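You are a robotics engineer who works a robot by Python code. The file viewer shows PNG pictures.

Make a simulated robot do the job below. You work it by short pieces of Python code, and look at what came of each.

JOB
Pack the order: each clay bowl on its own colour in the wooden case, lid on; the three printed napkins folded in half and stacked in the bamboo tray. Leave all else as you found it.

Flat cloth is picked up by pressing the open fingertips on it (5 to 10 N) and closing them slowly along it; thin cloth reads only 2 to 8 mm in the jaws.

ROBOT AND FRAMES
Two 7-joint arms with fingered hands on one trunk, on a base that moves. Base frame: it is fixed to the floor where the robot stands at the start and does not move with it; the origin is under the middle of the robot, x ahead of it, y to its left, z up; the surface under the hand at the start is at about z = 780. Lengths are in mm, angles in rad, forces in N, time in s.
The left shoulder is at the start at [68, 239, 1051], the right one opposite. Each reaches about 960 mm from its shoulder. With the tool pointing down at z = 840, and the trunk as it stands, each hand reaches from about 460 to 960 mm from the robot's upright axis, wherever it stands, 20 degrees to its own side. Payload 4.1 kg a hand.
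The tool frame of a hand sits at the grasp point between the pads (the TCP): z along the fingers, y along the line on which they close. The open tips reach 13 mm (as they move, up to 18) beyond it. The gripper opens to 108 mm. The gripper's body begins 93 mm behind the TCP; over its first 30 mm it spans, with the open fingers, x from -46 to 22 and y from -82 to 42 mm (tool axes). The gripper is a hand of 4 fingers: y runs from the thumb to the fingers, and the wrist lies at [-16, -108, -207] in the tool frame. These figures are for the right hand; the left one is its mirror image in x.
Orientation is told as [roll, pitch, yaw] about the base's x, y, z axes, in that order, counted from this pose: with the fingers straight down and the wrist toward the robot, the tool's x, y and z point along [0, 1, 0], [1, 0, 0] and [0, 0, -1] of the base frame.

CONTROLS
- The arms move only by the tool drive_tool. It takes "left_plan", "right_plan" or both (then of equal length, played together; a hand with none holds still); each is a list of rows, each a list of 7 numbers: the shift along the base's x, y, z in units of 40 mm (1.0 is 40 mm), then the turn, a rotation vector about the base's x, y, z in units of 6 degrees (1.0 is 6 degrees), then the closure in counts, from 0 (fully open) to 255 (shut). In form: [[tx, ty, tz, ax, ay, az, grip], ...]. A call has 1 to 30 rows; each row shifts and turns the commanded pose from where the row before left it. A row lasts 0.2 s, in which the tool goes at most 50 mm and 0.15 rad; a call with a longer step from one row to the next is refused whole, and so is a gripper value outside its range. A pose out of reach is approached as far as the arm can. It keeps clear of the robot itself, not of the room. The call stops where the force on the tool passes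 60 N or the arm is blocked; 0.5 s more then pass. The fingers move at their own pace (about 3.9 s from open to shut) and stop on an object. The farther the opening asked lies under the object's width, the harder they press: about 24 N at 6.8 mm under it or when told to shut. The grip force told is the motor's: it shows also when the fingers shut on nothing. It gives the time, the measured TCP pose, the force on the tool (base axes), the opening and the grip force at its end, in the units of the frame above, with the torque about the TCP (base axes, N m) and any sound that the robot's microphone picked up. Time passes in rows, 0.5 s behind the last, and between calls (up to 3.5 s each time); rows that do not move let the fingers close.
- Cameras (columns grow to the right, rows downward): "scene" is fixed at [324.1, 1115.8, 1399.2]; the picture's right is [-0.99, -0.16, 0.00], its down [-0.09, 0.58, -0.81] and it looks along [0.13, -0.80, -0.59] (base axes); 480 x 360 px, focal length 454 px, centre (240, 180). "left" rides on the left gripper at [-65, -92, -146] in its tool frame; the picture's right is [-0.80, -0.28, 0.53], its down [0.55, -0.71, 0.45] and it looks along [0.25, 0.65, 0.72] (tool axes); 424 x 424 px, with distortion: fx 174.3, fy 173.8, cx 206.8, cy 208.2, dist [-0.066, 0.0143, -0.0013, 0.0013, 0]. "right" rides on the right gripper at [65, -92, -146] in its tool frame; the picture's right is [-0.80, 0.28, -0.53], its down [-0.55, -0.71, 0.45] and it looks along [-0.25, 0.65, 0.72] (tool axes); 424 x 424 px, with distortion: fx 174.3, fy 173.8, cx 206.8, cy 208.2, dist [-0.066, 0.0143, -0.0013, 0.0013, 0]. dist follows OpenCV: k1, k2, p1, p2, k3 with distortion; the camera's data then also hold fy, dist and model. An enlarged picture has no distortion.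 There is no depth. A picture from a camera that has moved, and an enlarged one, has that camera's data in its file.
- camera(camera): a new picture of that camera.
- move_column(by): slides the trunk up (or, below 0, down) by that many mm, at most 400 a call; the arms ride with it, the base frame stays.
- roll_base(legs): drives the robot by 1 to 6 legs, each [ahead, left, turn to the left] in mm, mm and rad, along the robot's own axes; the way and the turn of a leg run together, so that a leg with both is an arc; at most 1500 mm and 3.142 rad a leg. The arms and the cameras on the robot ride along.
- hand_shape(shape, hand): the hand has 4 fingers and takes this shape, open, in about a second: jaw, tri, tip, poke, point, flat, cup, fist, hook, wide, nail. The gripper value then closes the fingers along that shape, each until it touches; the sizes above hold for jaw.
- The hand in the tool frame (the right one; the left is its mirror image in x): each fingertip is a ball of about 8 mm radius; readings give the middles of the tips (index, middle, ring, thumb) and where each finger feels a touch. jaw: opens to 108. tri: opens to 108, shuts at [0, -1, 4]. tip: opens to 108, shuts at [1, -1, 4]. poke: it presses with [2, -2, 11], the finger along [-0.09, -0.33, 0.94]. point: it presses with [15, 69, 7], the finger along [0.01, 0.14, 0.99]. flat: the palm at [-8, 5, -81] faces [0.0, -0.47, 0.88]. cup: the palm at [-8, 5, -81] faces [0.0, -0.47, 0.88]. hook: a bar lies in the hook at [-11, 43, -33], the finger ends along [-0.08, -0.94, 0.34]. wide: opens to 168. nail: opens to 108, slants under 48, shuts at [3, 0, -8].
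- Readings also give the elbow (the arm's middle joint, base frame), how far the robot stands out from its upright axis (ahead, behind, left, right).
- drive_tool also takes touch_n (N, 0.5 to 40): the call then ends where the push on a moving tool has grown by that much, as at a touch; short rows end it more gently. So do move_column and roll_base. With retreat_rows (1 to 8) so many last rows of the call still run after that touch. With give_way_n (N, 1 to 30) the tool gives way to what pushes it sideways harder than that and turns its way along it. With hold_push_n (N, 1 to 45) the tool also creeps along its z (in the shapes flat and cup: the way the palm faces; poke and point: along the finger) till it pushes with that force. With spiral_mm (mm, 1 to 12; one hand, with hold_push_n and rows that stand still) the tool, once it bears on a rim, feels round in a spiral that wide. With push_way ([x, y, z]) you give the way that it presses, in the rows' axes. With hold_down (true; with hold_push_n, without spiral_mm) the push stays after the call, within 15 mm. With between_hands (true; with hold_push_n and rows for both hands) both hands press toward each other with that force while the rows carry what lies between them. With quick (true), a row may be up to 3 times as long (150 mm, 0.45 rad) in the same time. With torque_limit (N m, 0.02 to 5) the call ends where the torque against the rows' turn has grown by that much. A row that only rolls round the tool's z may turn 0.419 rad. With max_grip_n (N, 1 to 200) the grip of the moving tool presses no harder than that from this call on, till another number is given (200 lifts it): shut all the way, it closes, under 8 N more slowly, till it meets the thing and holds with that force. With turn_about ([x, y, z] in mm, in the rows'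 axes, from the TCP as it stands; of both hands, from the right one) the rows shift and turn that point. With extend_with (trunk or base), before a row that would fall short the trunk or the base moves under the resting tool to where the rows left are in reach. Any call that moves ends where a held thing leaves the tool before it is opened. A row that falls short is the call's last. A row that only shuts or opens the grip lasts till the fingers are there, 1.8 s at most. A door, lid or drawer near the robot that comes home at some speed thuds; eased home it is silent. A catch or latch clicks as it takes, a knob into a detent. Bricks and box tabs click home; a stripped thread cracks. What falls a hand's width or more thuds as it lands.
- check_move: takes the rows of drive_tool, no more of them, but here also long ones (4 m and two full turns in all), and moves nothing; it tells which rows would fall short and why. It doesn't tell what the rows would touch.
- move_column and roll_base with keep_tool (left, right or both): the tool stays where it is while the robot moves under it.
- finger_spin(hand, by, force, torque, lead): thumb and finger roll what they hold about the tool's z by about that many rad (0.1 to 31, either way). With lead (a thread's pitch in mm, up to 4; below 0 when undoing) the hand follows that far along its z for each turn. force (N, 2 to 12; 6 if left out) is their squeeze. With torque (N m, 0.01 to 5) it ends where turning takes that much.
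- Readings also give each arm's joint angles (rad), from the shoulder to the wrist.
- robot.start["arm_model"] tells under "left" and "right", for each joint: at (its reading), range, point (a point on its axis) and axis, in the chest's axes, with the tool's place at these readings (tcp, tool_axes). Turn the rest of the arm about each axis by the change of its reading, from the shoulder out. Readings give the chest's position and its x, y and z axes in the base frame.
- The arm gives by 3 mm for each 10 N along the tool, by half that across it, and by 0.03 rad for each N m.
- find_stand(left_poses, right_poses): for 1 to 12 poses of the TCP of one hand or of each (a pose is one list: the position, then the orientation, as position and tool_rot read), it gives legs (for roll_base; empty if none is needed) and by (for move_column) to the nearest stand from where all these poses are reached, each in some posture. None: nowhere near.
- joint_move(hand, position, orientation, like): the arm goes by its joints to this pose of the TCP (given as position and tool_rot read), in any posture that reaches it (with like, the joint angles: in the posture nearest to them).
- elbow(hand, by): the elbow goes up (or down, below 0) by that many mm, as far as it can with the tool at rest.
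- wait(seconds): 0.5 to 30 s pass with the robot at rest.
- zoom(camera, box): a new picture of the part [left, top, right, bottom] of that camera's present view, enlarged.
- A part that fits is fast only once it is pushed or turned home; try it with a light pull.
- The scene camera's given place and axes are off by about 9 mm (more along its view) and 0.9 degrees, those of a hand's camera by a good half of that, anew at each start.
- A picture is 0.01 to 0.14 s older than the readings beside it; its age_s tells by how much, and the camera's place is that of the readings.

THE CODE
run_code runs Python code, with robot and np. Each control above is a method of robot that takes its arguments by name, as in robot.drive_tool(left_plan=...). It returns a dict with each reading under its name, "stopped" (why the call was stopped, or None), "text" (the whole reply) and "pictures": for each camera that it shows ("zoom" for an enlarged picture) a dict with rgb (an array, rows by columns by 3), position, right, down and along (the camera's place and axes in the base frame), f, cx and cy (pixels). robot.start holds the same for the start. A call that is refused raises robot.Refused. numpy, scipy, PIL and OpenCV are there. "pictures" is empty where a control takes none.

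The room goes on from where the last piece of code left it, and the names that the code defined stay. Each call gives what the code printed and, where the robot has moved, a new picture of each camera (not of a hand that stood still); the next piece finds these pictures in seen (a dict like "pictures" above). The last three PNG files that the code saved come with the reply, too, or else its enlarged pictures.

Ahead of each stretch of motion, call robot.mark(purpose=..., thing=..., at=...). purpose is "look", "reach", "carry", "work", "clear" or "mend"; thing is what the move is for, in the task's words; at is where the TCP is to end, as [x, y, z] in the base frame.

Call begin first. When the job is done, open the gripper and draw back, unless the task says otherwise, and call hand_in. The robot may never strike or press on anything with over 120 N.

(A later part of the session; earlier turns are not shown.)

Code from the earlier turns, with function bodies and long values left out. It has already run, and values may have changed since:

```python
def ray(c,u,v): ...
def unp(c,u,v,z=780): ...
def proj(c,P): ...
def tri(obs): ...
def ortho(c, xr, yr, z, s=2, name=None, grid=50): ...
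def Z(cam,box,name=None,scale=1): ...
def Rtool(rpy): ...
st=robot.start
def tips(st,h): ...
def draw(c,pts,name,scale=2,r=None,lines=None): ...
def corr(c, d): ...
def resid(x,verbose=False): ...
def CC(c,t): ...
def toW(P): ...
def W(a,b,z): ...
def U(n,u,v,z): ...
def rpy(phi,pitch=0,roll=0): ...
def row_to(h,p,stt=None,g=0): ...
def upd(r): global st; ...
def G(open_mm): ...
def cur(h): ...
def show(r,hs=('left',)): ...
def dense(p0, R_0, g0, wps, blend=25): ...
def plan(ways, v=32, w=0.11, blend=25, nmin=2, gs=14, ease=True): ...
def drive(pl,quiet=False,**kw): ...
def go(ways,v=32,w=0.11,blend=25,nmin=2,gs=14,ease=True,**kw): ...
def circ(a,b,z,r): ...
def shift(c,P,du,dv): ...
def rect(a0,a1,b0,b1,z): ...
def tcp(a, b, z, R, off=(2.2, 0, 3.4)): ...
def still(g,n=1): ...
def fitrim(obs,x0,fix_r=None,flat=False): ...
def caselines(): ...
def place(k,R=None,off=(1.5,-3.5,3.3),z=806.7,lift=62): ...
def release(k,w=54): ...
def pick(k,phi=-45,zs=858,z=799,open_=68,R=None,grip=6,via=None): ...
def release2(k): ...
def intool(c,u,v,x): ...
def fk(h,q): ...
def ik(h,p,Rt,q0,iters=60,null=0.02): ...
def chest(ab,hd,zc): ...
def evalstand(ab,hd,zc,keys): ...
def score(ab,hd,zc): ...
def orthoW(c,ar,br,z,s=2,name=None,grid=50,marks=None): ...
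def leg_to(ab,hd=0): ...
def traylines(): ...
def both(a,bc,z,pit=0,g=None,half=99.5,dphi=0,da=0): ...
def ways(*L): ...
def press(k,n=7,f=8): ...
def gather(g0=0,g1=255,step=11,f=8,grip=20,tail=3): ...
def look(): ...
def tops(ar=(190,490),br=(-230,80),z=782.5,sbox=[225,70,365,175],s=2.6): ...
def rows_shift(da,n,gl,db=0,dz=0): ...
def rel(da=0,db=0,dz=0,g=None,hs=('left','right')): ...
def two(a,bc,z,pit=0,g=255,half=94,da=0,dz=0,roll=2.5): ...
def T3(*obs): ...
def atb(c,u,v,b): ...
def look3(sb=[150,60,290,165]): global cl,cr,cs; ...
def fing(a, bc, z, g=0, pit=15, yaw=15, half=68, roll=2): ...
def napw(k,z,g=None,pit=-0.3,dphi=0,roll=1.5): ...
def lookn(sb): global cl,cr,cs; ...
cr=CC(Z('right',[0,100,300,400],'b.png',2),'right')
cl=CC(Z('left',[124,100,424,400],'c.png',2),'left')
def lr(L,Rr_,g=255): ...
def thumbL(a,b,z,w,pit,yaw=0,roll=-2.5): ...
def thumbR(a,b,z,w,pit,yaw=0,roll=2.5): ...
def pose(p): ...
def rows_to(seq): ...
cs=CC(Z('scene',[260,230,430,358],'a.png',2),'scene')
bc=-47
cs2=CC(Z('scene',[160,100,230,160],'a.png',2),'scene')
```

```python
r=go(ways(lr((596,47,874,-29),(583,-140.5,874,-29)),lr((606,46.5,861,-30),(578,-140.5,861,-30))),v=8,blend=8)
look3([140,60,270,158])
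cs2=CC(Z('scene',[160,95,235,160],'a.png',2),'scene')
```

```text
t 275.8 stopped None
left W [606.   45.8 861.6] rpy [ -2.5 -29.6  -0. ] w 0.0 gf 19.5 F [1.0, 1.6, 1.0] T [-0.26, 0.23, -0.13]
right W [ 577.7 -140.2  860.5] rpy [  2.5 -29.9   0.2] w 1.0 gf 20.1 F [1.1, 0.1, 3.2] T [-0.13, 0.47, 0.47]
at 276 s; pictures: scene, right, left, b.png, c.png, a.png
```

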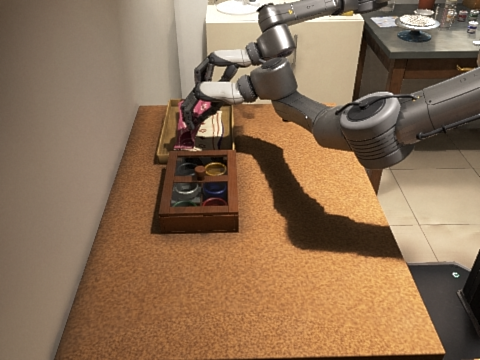

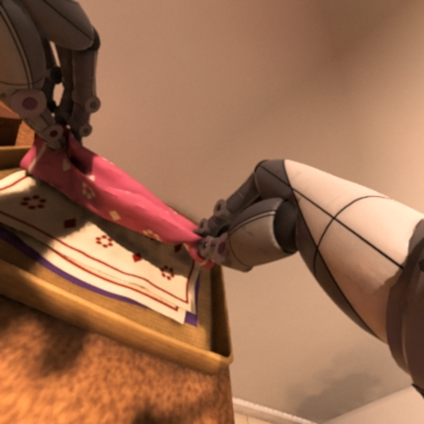

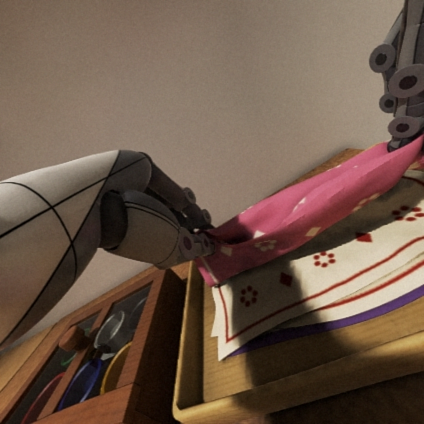

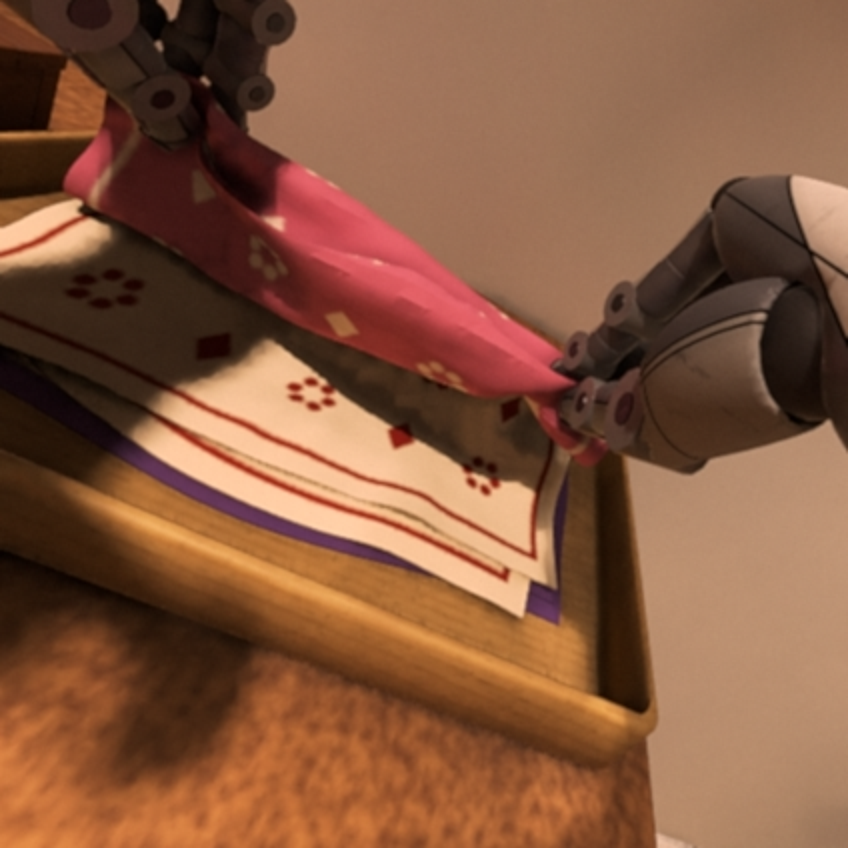

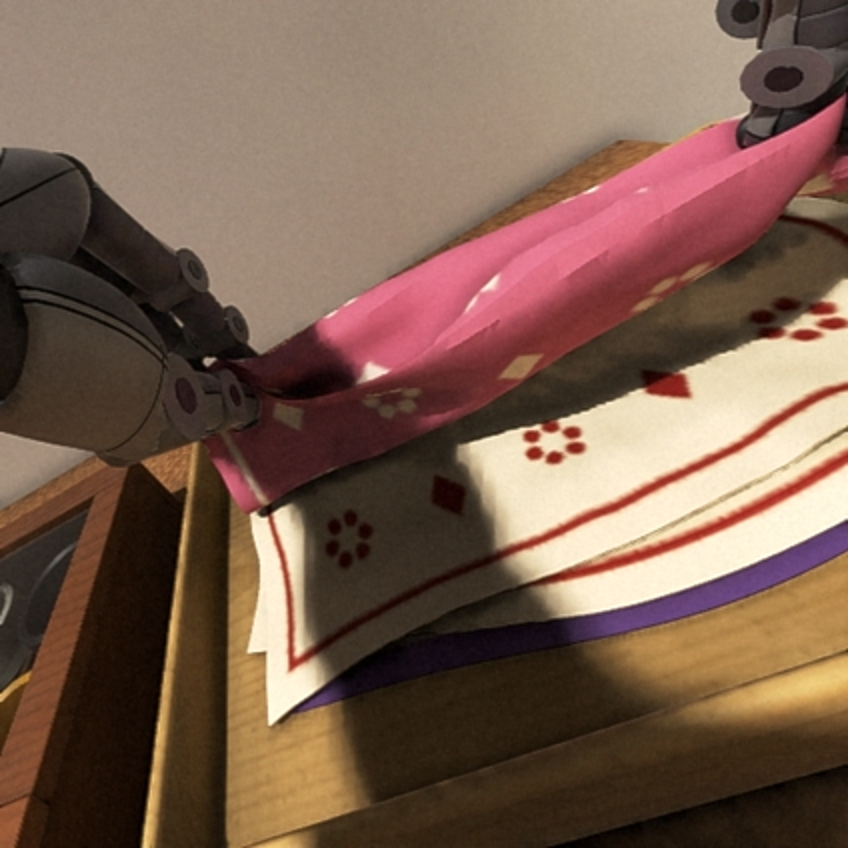

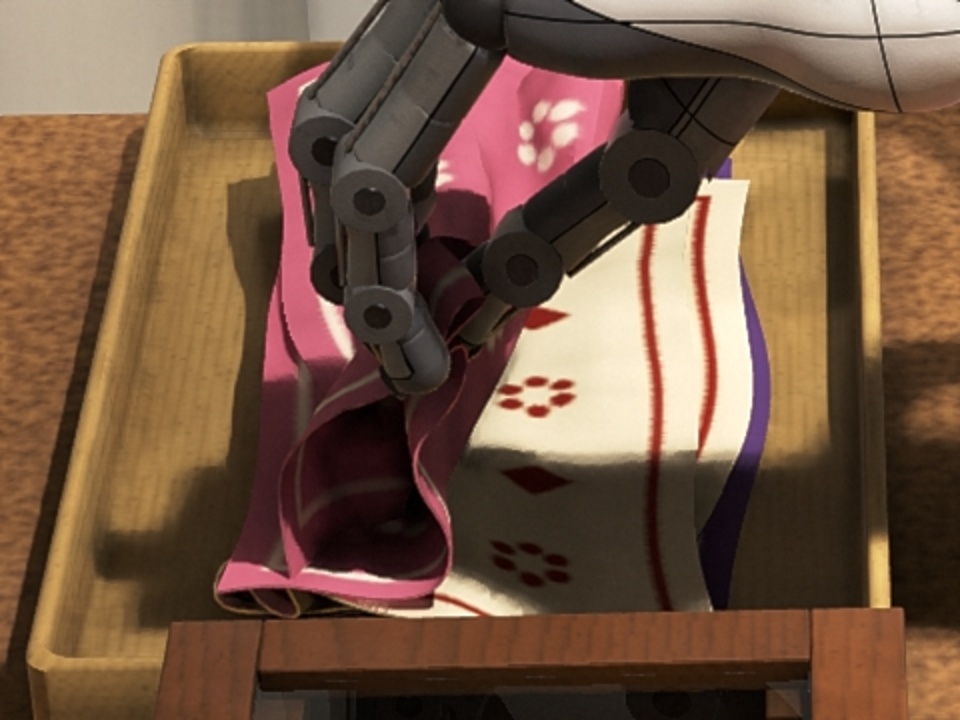

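```python
cs3=CC(Z('scene',[170,122,205,155],'a.png',2),'scene')
for b in (70,76): print(b,'bottom',atb(cs2,219,588,b),'top',atb(cs2,292,576,b),'bulge',atb(cs2,450,560,b))
```

```text
70 bottom [657.8  70.  806.3] top [641.2  70.  809.2] bulge [605.8  70.  812.8]
76 bottom [656.9  76.  810. ] top [640.5  76.  812.9] bulge [605.2  76.  816.5]
at 276 s; pictures: a.png
```

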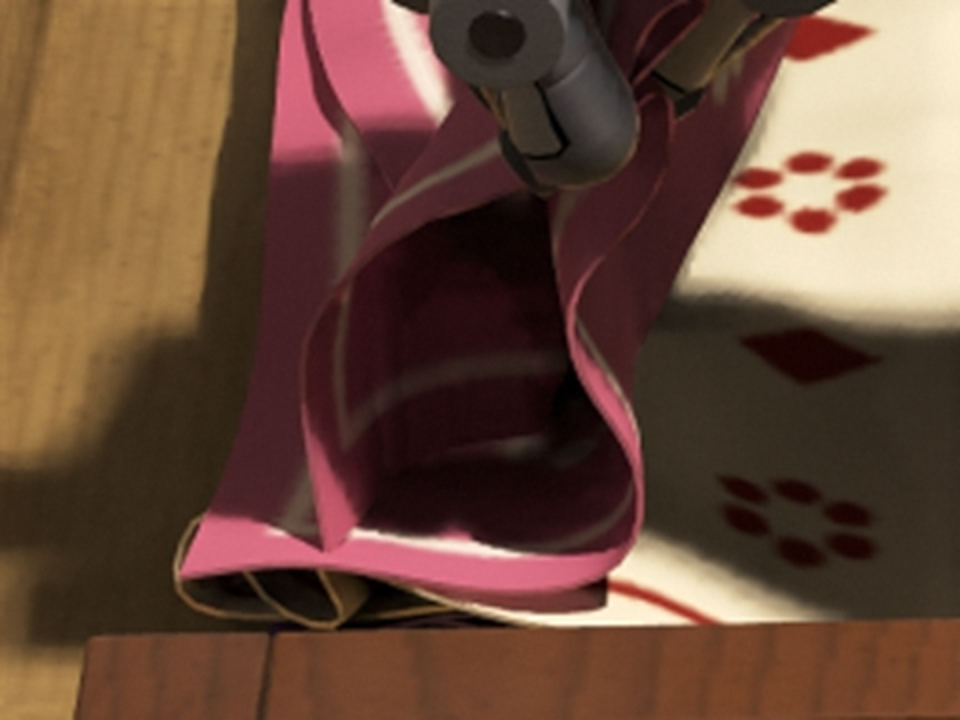

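```python
robot.mark(purpose="work", thing="pink napkin", at=[float(x) for x in W(580,46.5,822)])
r=go(ways(lr((589,46.5,857,-32),(574,-141,852,-32)),lr((580,46.5,838,-35),(569,-141,837,-35)),lr((579,46.5,823,-37),(567,-141,822,-37))),v=10,blend=10)
look3([140,60,270,158])
cs2=CC(Z('scene',[160,95,240,160],'a.png',2),'scene')
for h in ('left','right'): print(h,[toW(p).round(0) for p in tips(st,h)])
```

```text
t 277.9 stopped None
left W [579.2  47.3 823. ] rpy [ -2.4 -37.   -0.1] w 0.0 gf 19.9 F [1.6, -0.9, 1.4] T [-0.05, 0.39, 0.21]
right W [ 566.5 -141.4  821.8] rpy [  2.5 -36.9  -0.2] w 1.0 gf 20.2 F [-2.4, -0.1, 2.3] T [0.12, 0.35, 0.16]
left [array([589.,  37., 825.]), array([588.,  58., 826.]), array([583.,  75., 825.]), array([577.,  45., 819.])]
right [array([ 575., -131.,  820.]), array([ 584., -151.,  831.]), array([ 572., -169.,  825.]), array([ 566., -139.,  819.])]
at 278 s; pictures: scene, right, left, b.png, c.png, a.png
```

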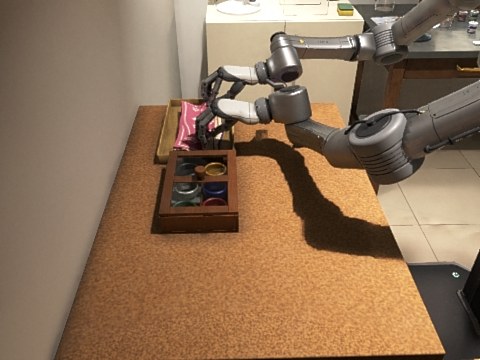

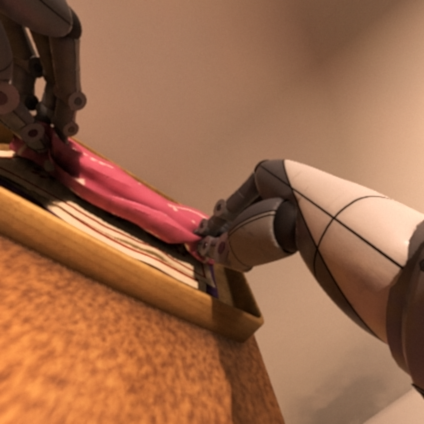

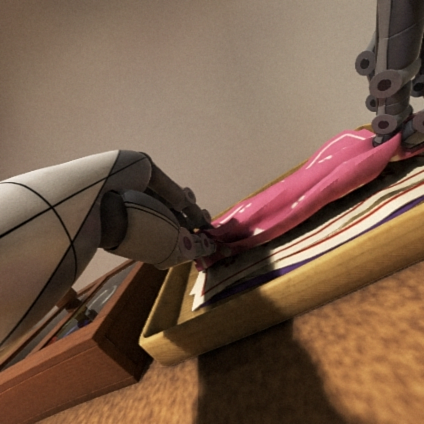

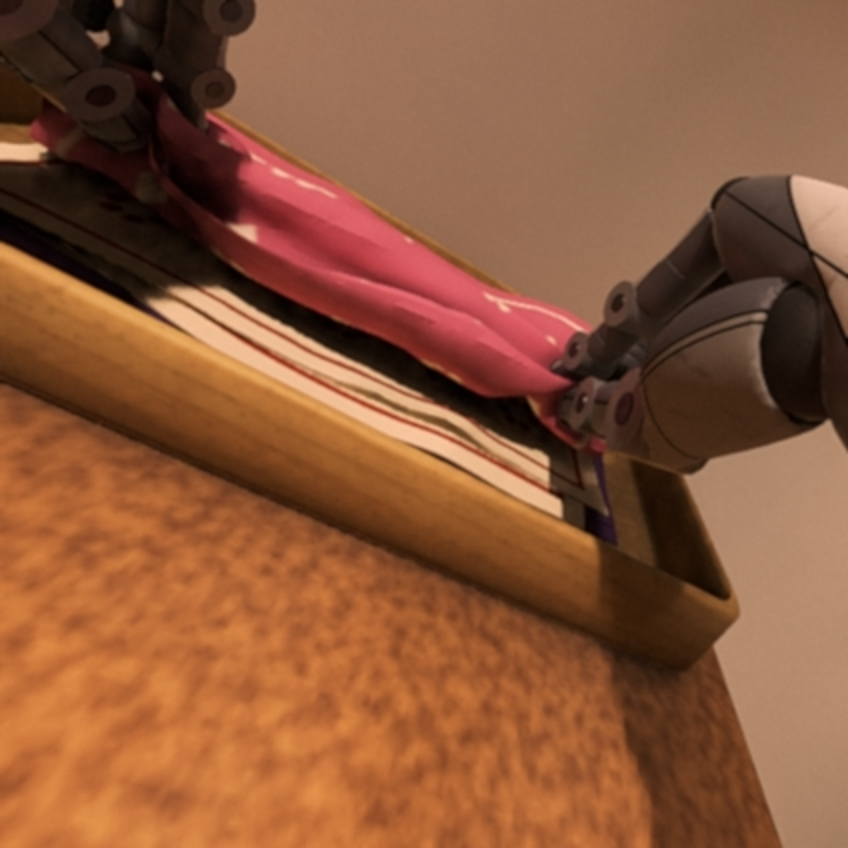

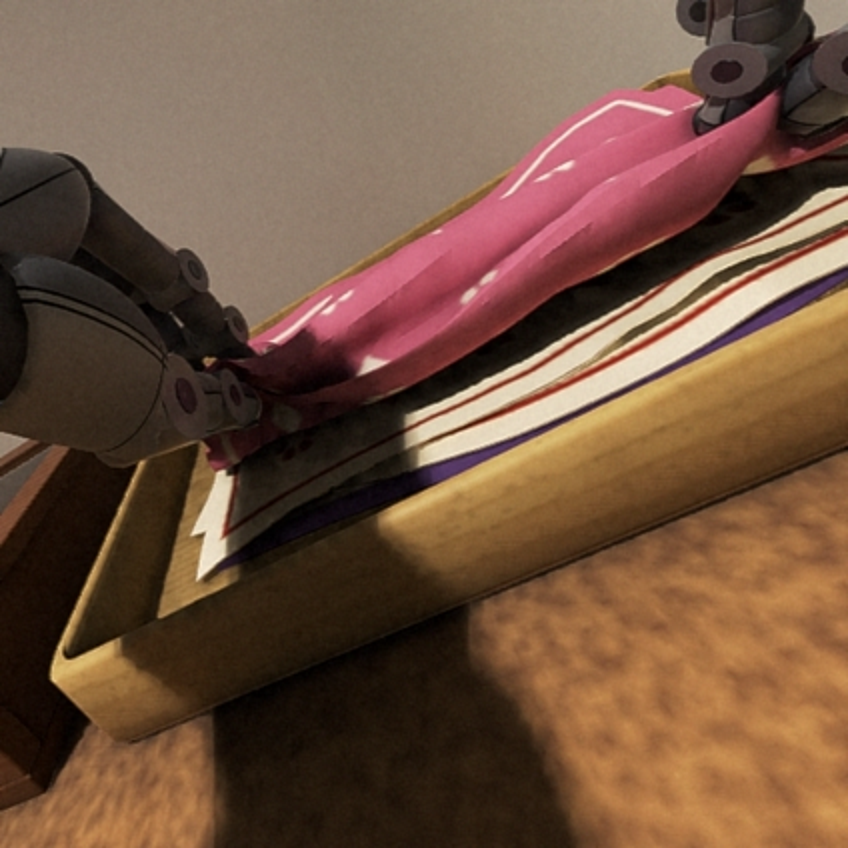

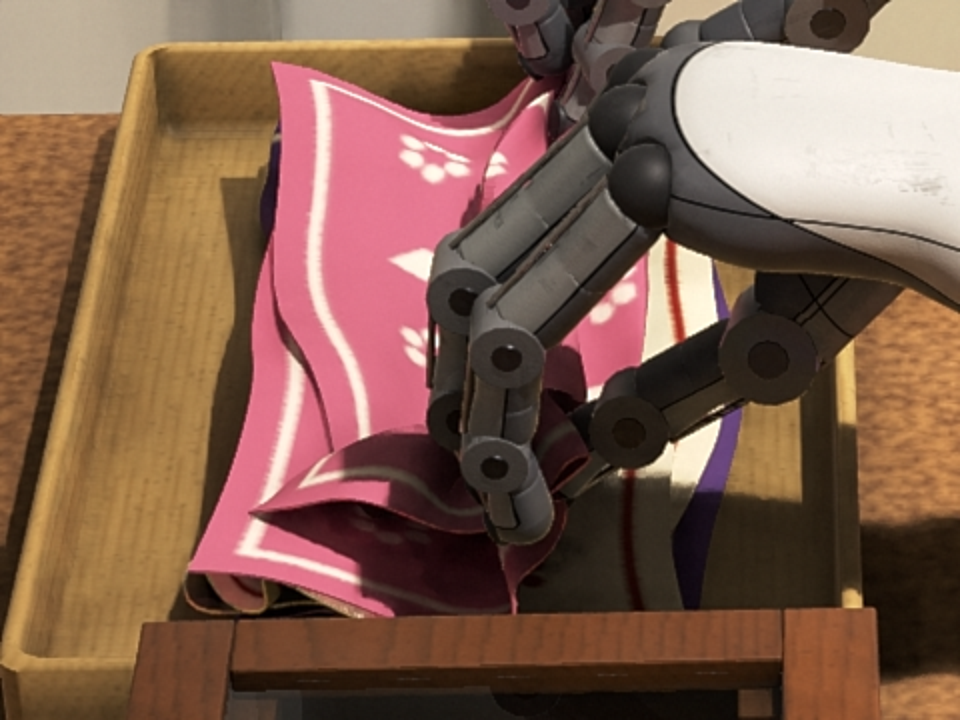

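```python
s1={'left':thumbL(577,45,817,20,-35),'right':thumbR(566,-139,817,20,-35)}
s2={'left':thumbL(545,46,820,50,-24),'right':thumbR(540,-140,821,50,-24)}
s3={'left':thumbL(500,48,836,90,-7),'right':thumbR(495,-142,836,90,-7)}
pl=plan(ways(s1,s2,s3),v=12,w=0.08,blend=8,gs=13)
print(len(pl['left_plan']),robot.check_move(**pl)['text'].split('fingertips')[0])
print([toW(s[h][0]).round() for s in (s1,s2,s3) for h in s])
robot.mark(purpose="clear", thing="pink napkin", at=[float(x) for x in s3['left'][0]])
r=drive(pl)
look3([140,60,270,158])
cs2=CC(Z('scene',[160,95,240,160],'a.png',2),'scene')
for h in ('left','right'): print(h,[toW(p).round(0) for p in tips(st,h)])
```

```text
19 every row is in reach
left 
[array([588.,  45., 832.]), array([ 577., -139.,  832.]), array([573.,  44., 839.]), array([ 568., -138.,  840.]), array([552.,  43., 849.]), array([ 547., -137.,  849.])]
t 282.2 stopped None
left W [551.3  42.5 848.1] rpy [-2.6 -7.1 -0. ] w 64.9 gf 0.1 F [-0.1, 0.8, 0.9] T [-0.13, 0.05, 0.06]
right W [ 547.  -136.8  848.9] rpy [ 2.3 -7.3 -0.1] w 69.9 gf 0.0 F [0.4, -1.5, 0.3] T [0.23, 0.07, 0.34]
left [array([592.,  33., 850.]), array([592.,  51., 849.]), array([593.,  70., 852.]), array([511.,  47., 840.])]
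right [array([ 591., -128.,  851.]), array([ 590., -146.,  850.]), array([ 590., -164.,  854.]), array([ 504., -142.,  840.])]
at 283 s; pictures: scene, right, left, b.png, c.png, a.png
```

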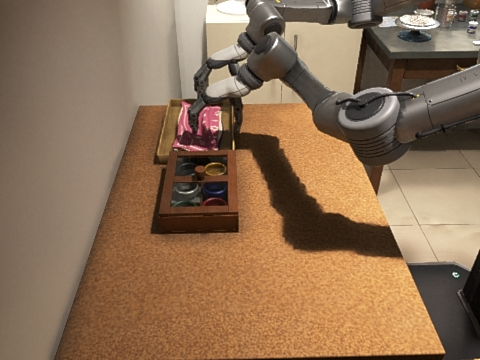

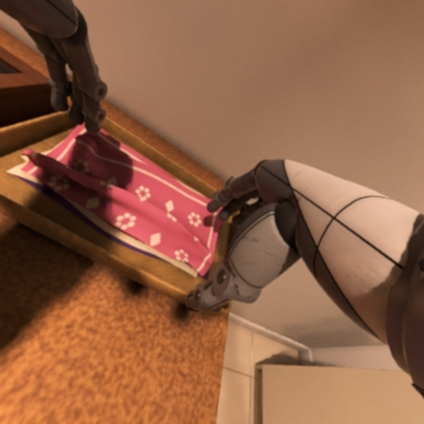

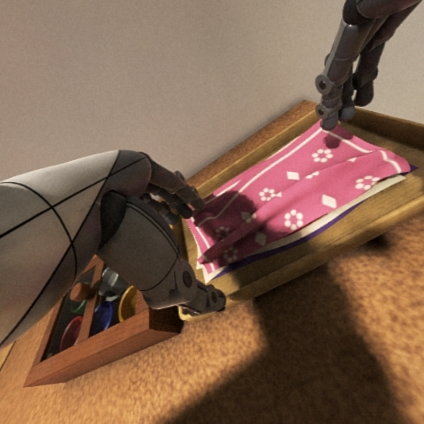

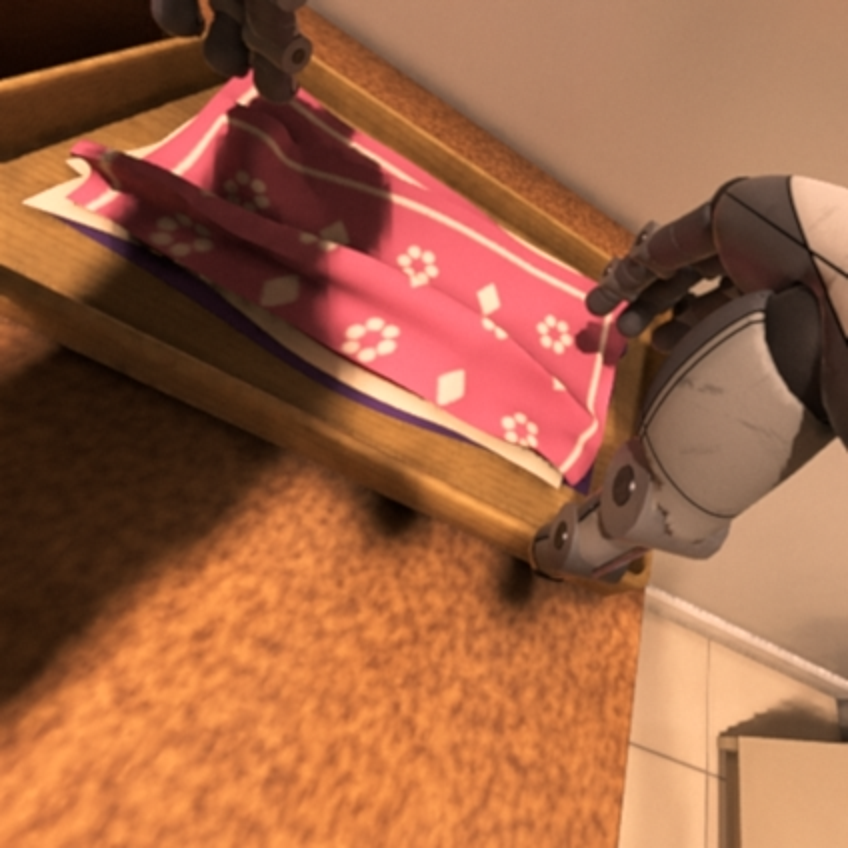

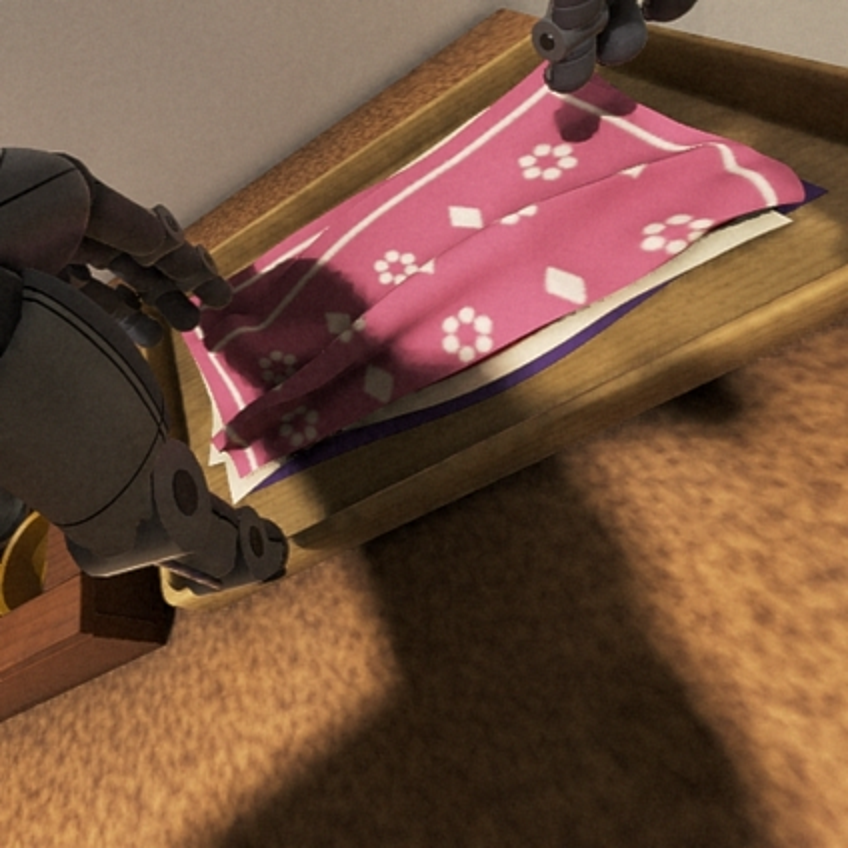

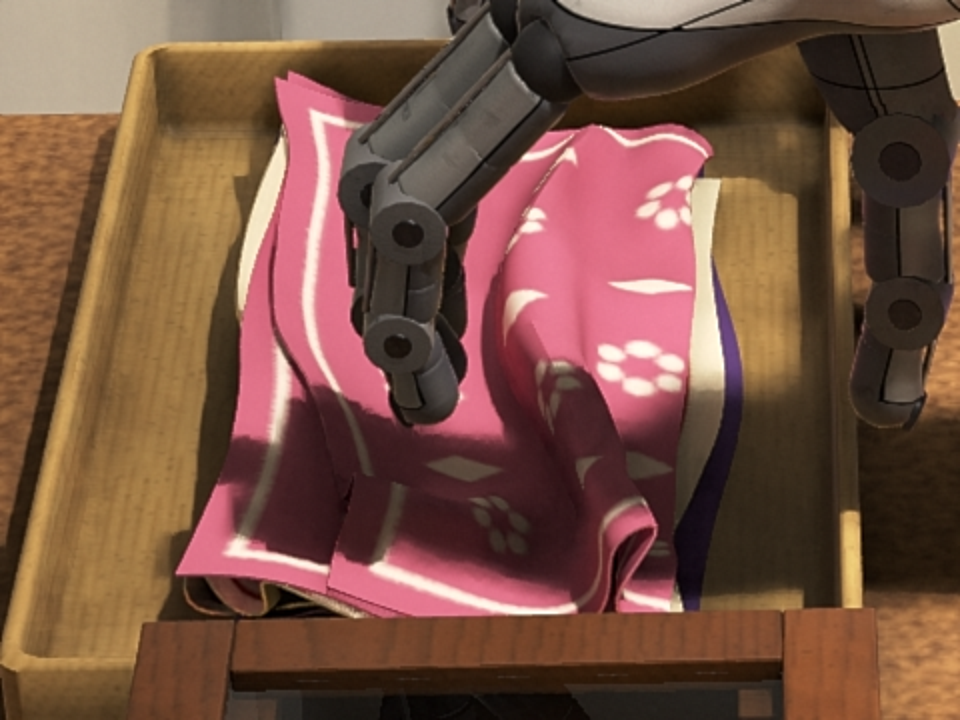

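```python
cs3=CC(Z('scene',[170,120,225,160],'a.png',2),'scene')
cr3=CC(Z('right',[0,110,130,220],'b.png',2),'right'); cl3=CC(Z('left',[174,180,294,300],'c.png',2),'left')
```

```text
at 283 s; pictures: a.png, b.png, c.png
```

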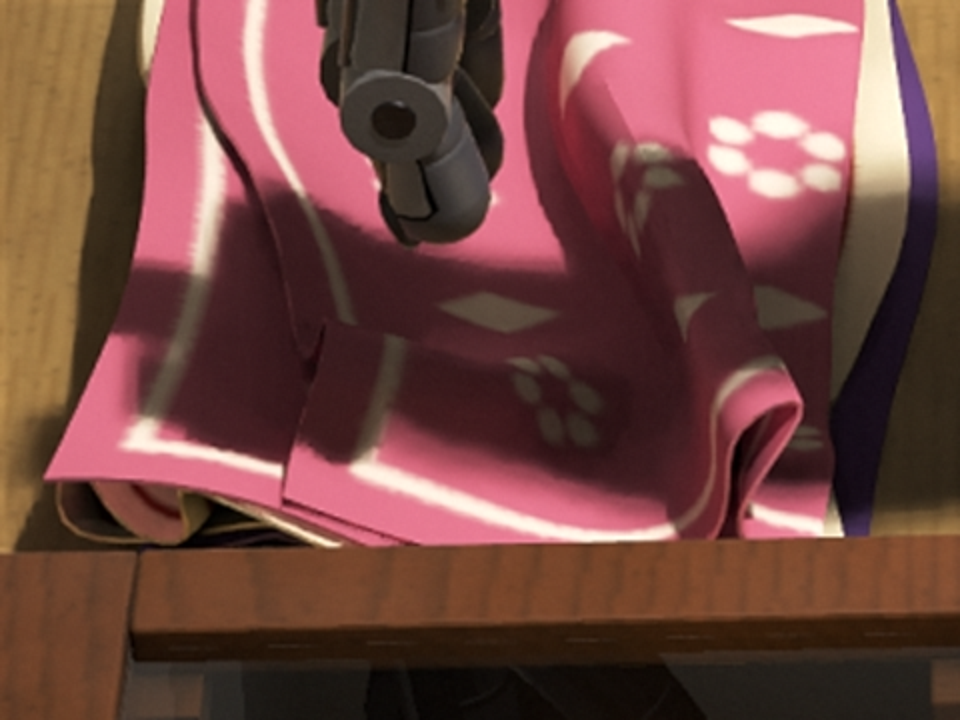

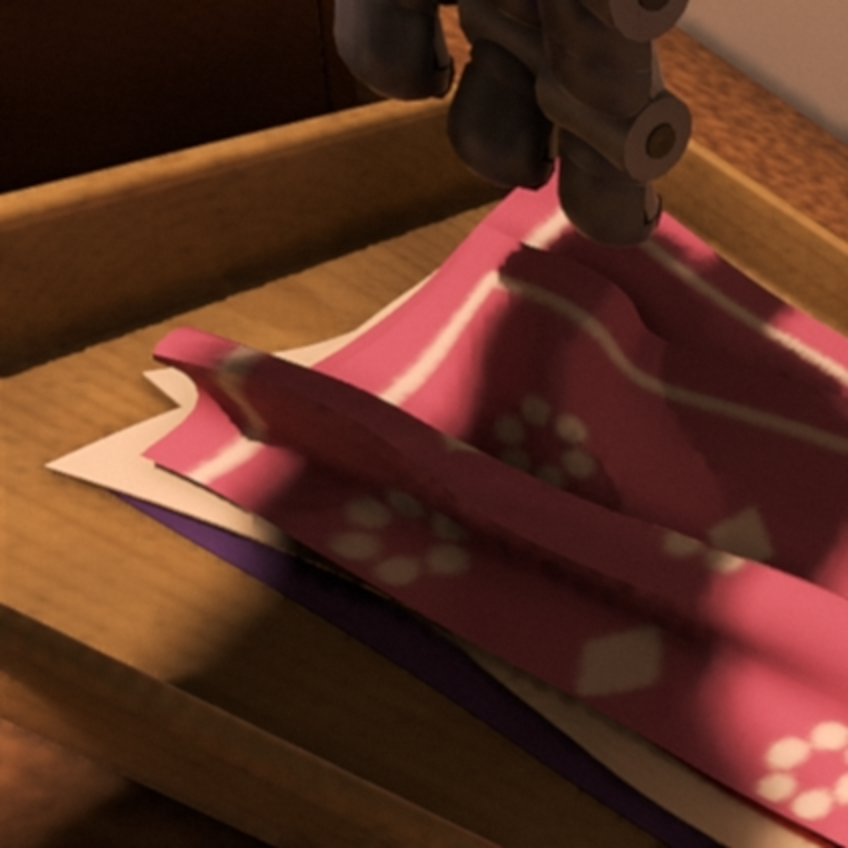

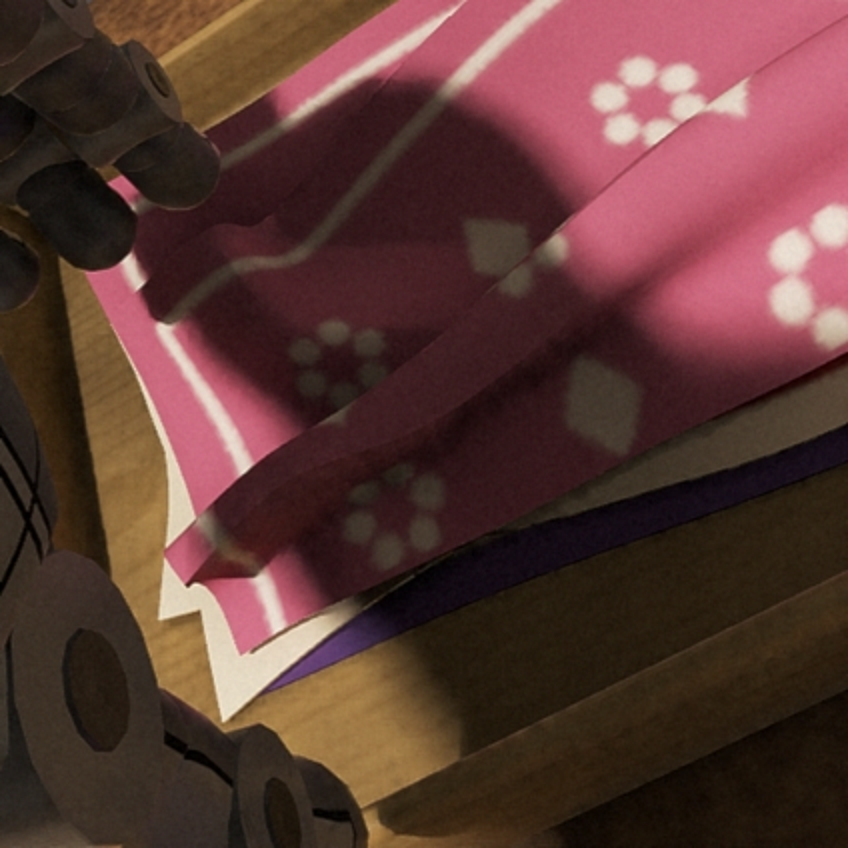

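```python
print('top line corner',T3((cs3,362,466),(cr3,499,274),(cl3,165,326)))
print('top corner',T3((cs3,284,503),(cr3,483,223)))
print('bottom line corner',atb(cs3,125,445,64),'bottom corner',atb(cs3,44,479,74))
print('fold L',T3((cr3,146,456),(cl3,241,654)))
print('ridge L top',T3((cs3,790,405),(cr3,153,355),(cl3,166,552)))
print('ridge line',T3((cs3,765,368),(cr3,232,358),(cl3,205,520)))
print('flower r5 L',T3((cs3,555,400),(cr3,545,445),(cl3,337,368)))
print('diamond r5',T3((cs3,500,313),(cr3,742,540),(cl3,500,247)))
print('flower mid L',T3((cr3,400,538),(cl3,394,516)))
print('diamond mid',T3((cs3,790,308),(cr3,620,660),(cl3,603,404)))
print('flower mid C',T3((cs3,776,153),(cr,371,339),(cl,467,334)))
print('flower r5 C',T3((cr,417,266),(cl,396,268)))
print('flower r5 R',T3((cr,554,333),(cl,548,161)))
print('ridge diamond L',T3((cs3,690,302),(cr3,455,442),(cl3,340,416)))
print('ridge flower',T3((cs3,640,165),(cr3,700,550),(cl3,535,262)))
print('R corners',atb(cs2,275,80,-170),atb(cs2,289,71,-170),'fold R',T3((cs2,712,155),(cl,804,203),(cr,574,489)))
```

```text
top line corner (array([617. ,  62. , 806.7]), array([0.4, 1.4, 1.1]))
top corner (array([627.4,  72.5, 807.4]), array([0.5, 0.5]))
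bottom line corner [649.9  64.  811.8] bottom corner [660.3  74.  812.5]
fold L (array([556.9,  75.2, 782. ]), array([0.2, 0.2]))
ridge L top (array([555.6,  65.2, 817.8]), array([0.5, 2.9, 3.3]))
ridge line (array([559. ,  57.3, 819.1]), array([0.3, 1. , 1.1]))
flower r5 L (array([591. ,  31.9, 798.7]), array([0.3, 1.6, 1.6]))
diamond r5 (array([601.4,  -5.2, 792.1]), array([0.4, 1.2, 1.1]))
flower mid L (array([564.1,  36.5, 786.9]), array([0.2, 0.2]))
diamond mid (array([559.3,  -7.2, 792.2]), array([2.2, 1.9, 1.2]))
flower mid C (array([560.1, -49.4, 793.7]), array([0.4, 1. , 1.3]))
flower r5 C (array([620.3, -43.8, 784.1]), array([0.3, 0.3]))
flower r5 R (array([ 621.3, -128.3,  793.7]), array([0.4, 0.4]))
ridge diamond L (array([569.7,  30.9, 814. ]), array([0.9, 0.5, 1. ]))
ridge flower (array([577.9, -10. , 813.3]), array([1.6, 0.8, 1. ]))
R corners [ 657.3 -170.   813.6] [ 653.5 -170.   816.2] fold R (array([ 543.4, -164. ,  792.1]), array([1.1, 2.7, 1.8]))
at 283 s; pictures: none, as the robot has not moved
```

```python
def fingL(a,b,z,pit=7,roll=-1.5,g=0):
    R_=rpy(0,pit,roll); return (tcp(a,b,z,R_,(9.8,62,4)),R_,g)
f0=fingL(602,55,828); f1=fingL(602,55,805); f2=fingL(620,56,808)
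pl=plan({'left':[f0,f1,f2]},v=8,w=0.06,blend=4,gs=14)
print(len(pl['left_plan']),robot.check_move(**pl)['text'].split('fingertips')[0], toW(f2[0]).round())
robot.mark(purpose="work", thing="pink napkin", at=[float(x) for x in f2[0]])
r=drive(pl)
print([toW(p).round(0) for p in tips(st,'left')])
cs3=CC(Z('scene',[170,115,230,160],'a.png',2),'scene')
cr3=CC(Z('right',[0,110,130,220],'b.png',2),'right'); cl3=CC(Z('left',[164,160,314,310],'c.png',2),'left')
```

```text
12 every row is in reach
left  [559.  46. 820.]
t 285.3 stopped None
left W [560.   46.2 820.5] rpy [-1.7  6.8 -0. ] w 106.7 gf 0.1 F [-0.5, -0.1, -0.6] T [-0.07, -0.19, 0.16]
[array([622.,  38., 810.]), array([622.,  55., 809.]), array([622.,  74., 811.]), array([499.,  53., 825.])]
at 285 s; pictures: scene, left, a.png, b.png, c.png
```

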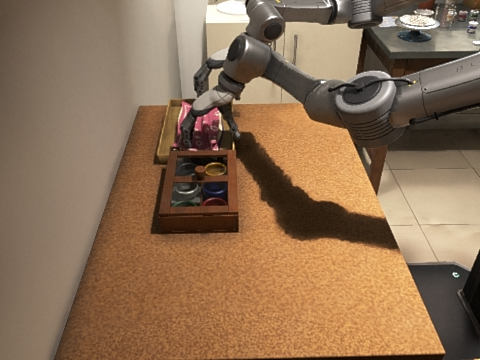

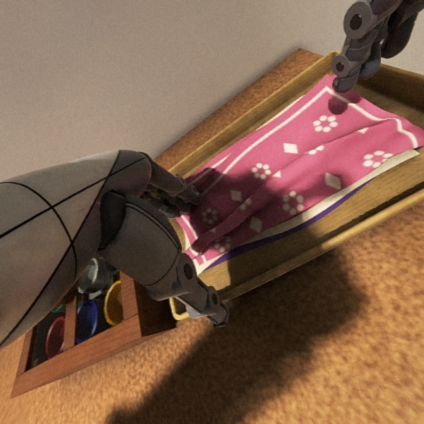

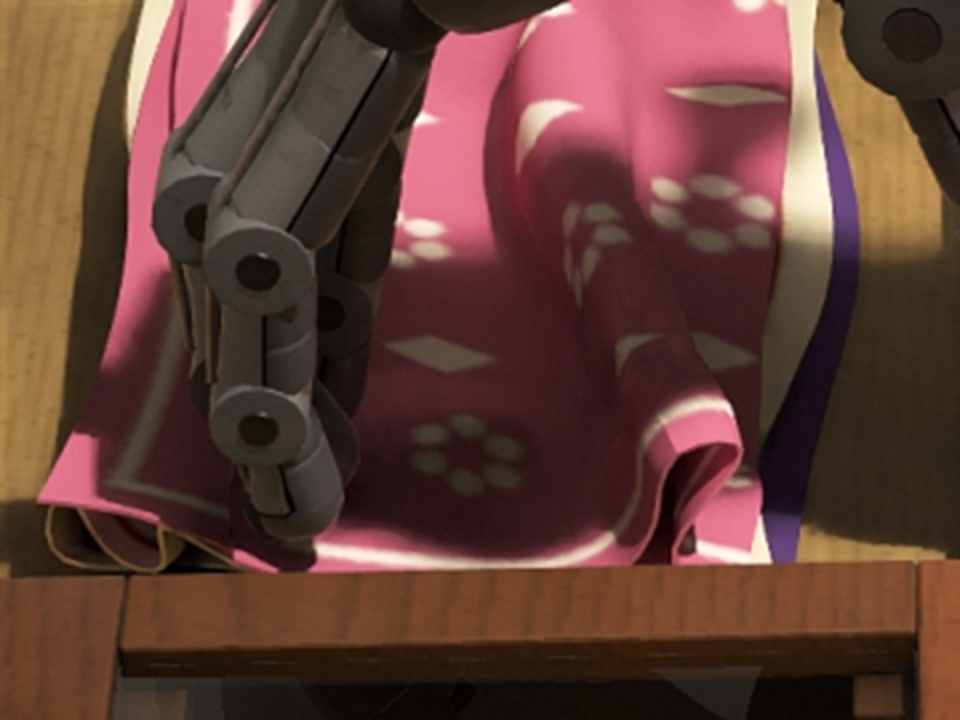

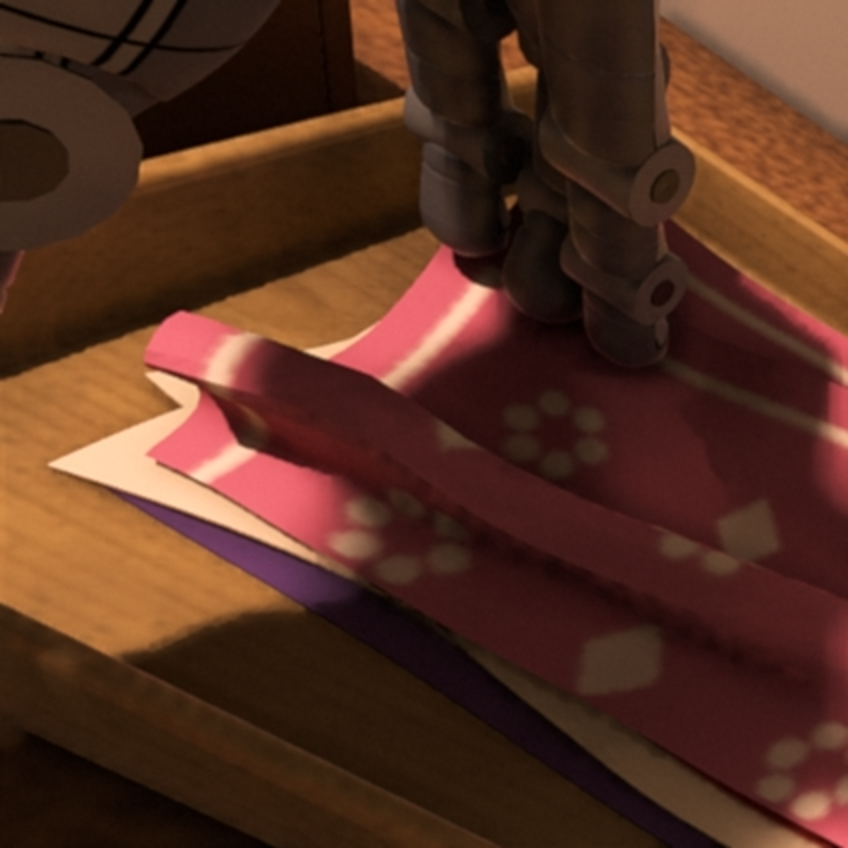

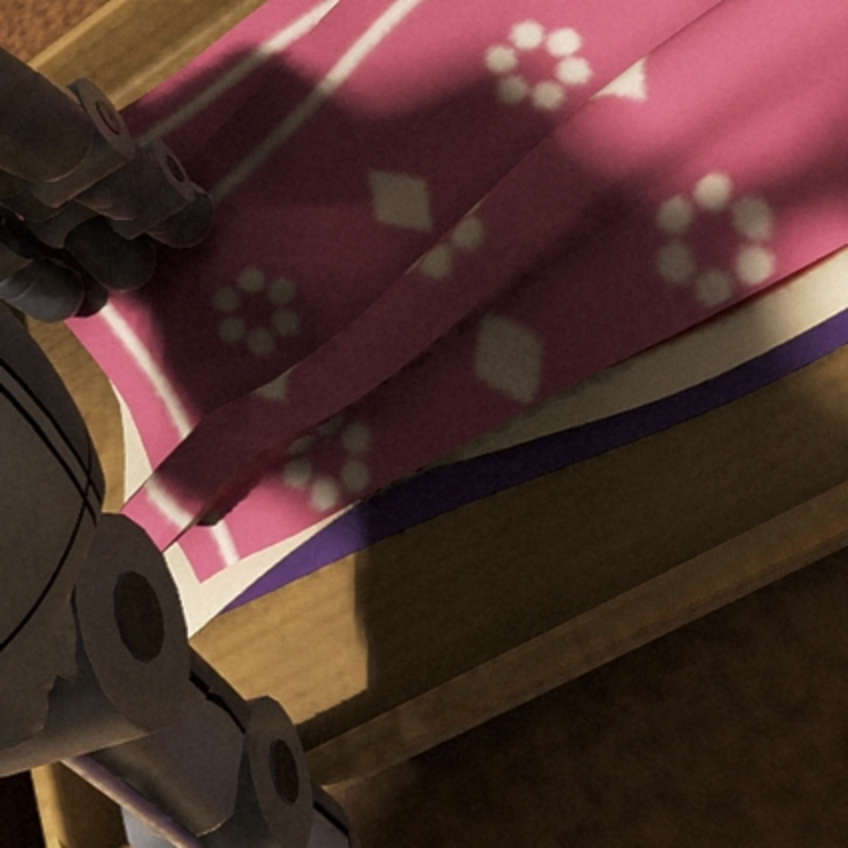

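```python
print('flower r5 L',T3((cs3,467,455),(cr3,555,433),(cl3,256,311)))
print('diamond r5',T3((cs3,441,354),(cr3,749,534),(cl3,400,201)))
print('top corner',atb(cs3,232,560,72.5),'bottom corner',atb(cs3,37,502,74))
print(st['left_fingertips'])
```

```text
flower r5 L (array([597.5,  33.9, 796.7]), array([0.2, 1. , 1. ]))
diamond r5 (array([604.1,  -5. , 792.6]), array([0.4, 1.3, 1.4]))
top corner [631.8  72.5 801.8] bottom corner [660.7  74.  813.8]
[[-7.9, 62.8, 3.8], [8.7, 62.4, 3.6], [27.8, 62.5, 1.0], [6.9, -61.2, 2.1]]
at 285 s; pictures: none, as the robot has not moved
```

```python
f1=fingL(619.5,56,801.5); f2=fingL(633,57,803.5)
pl=plan({'left':[f1,f2]},v=6,w=0.06,blend=2,gs=14)
r=drive(pl)
print([toW(p).round(0) for p in tips(st,'left')])
cs3=CC(Z('scene',[170,115,230,160],'a.png',2),'scene')
cr3=CC(Z('right',[0,110,130,220],'b.png',2),'right'); cl3=CC(Z('left',[164,160,314,310],'c.png',2),'left')
```

```text
t 286.9 stopped None
left W [571.7  46.9 814.9] rpy [-1.5  7.   0.1] w 106.7 gf 0.1 F [0.1, -0.6, 0.1] T [0.12, -0.14, 0.02]
[array([634.,  39., 804.]), array([633.,  56., 804.]), array([633.,  75., 806.]), array([511.,  54., 820.])]
at 287 s; pictures: scene, left, a.png, b.png, c.png
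```

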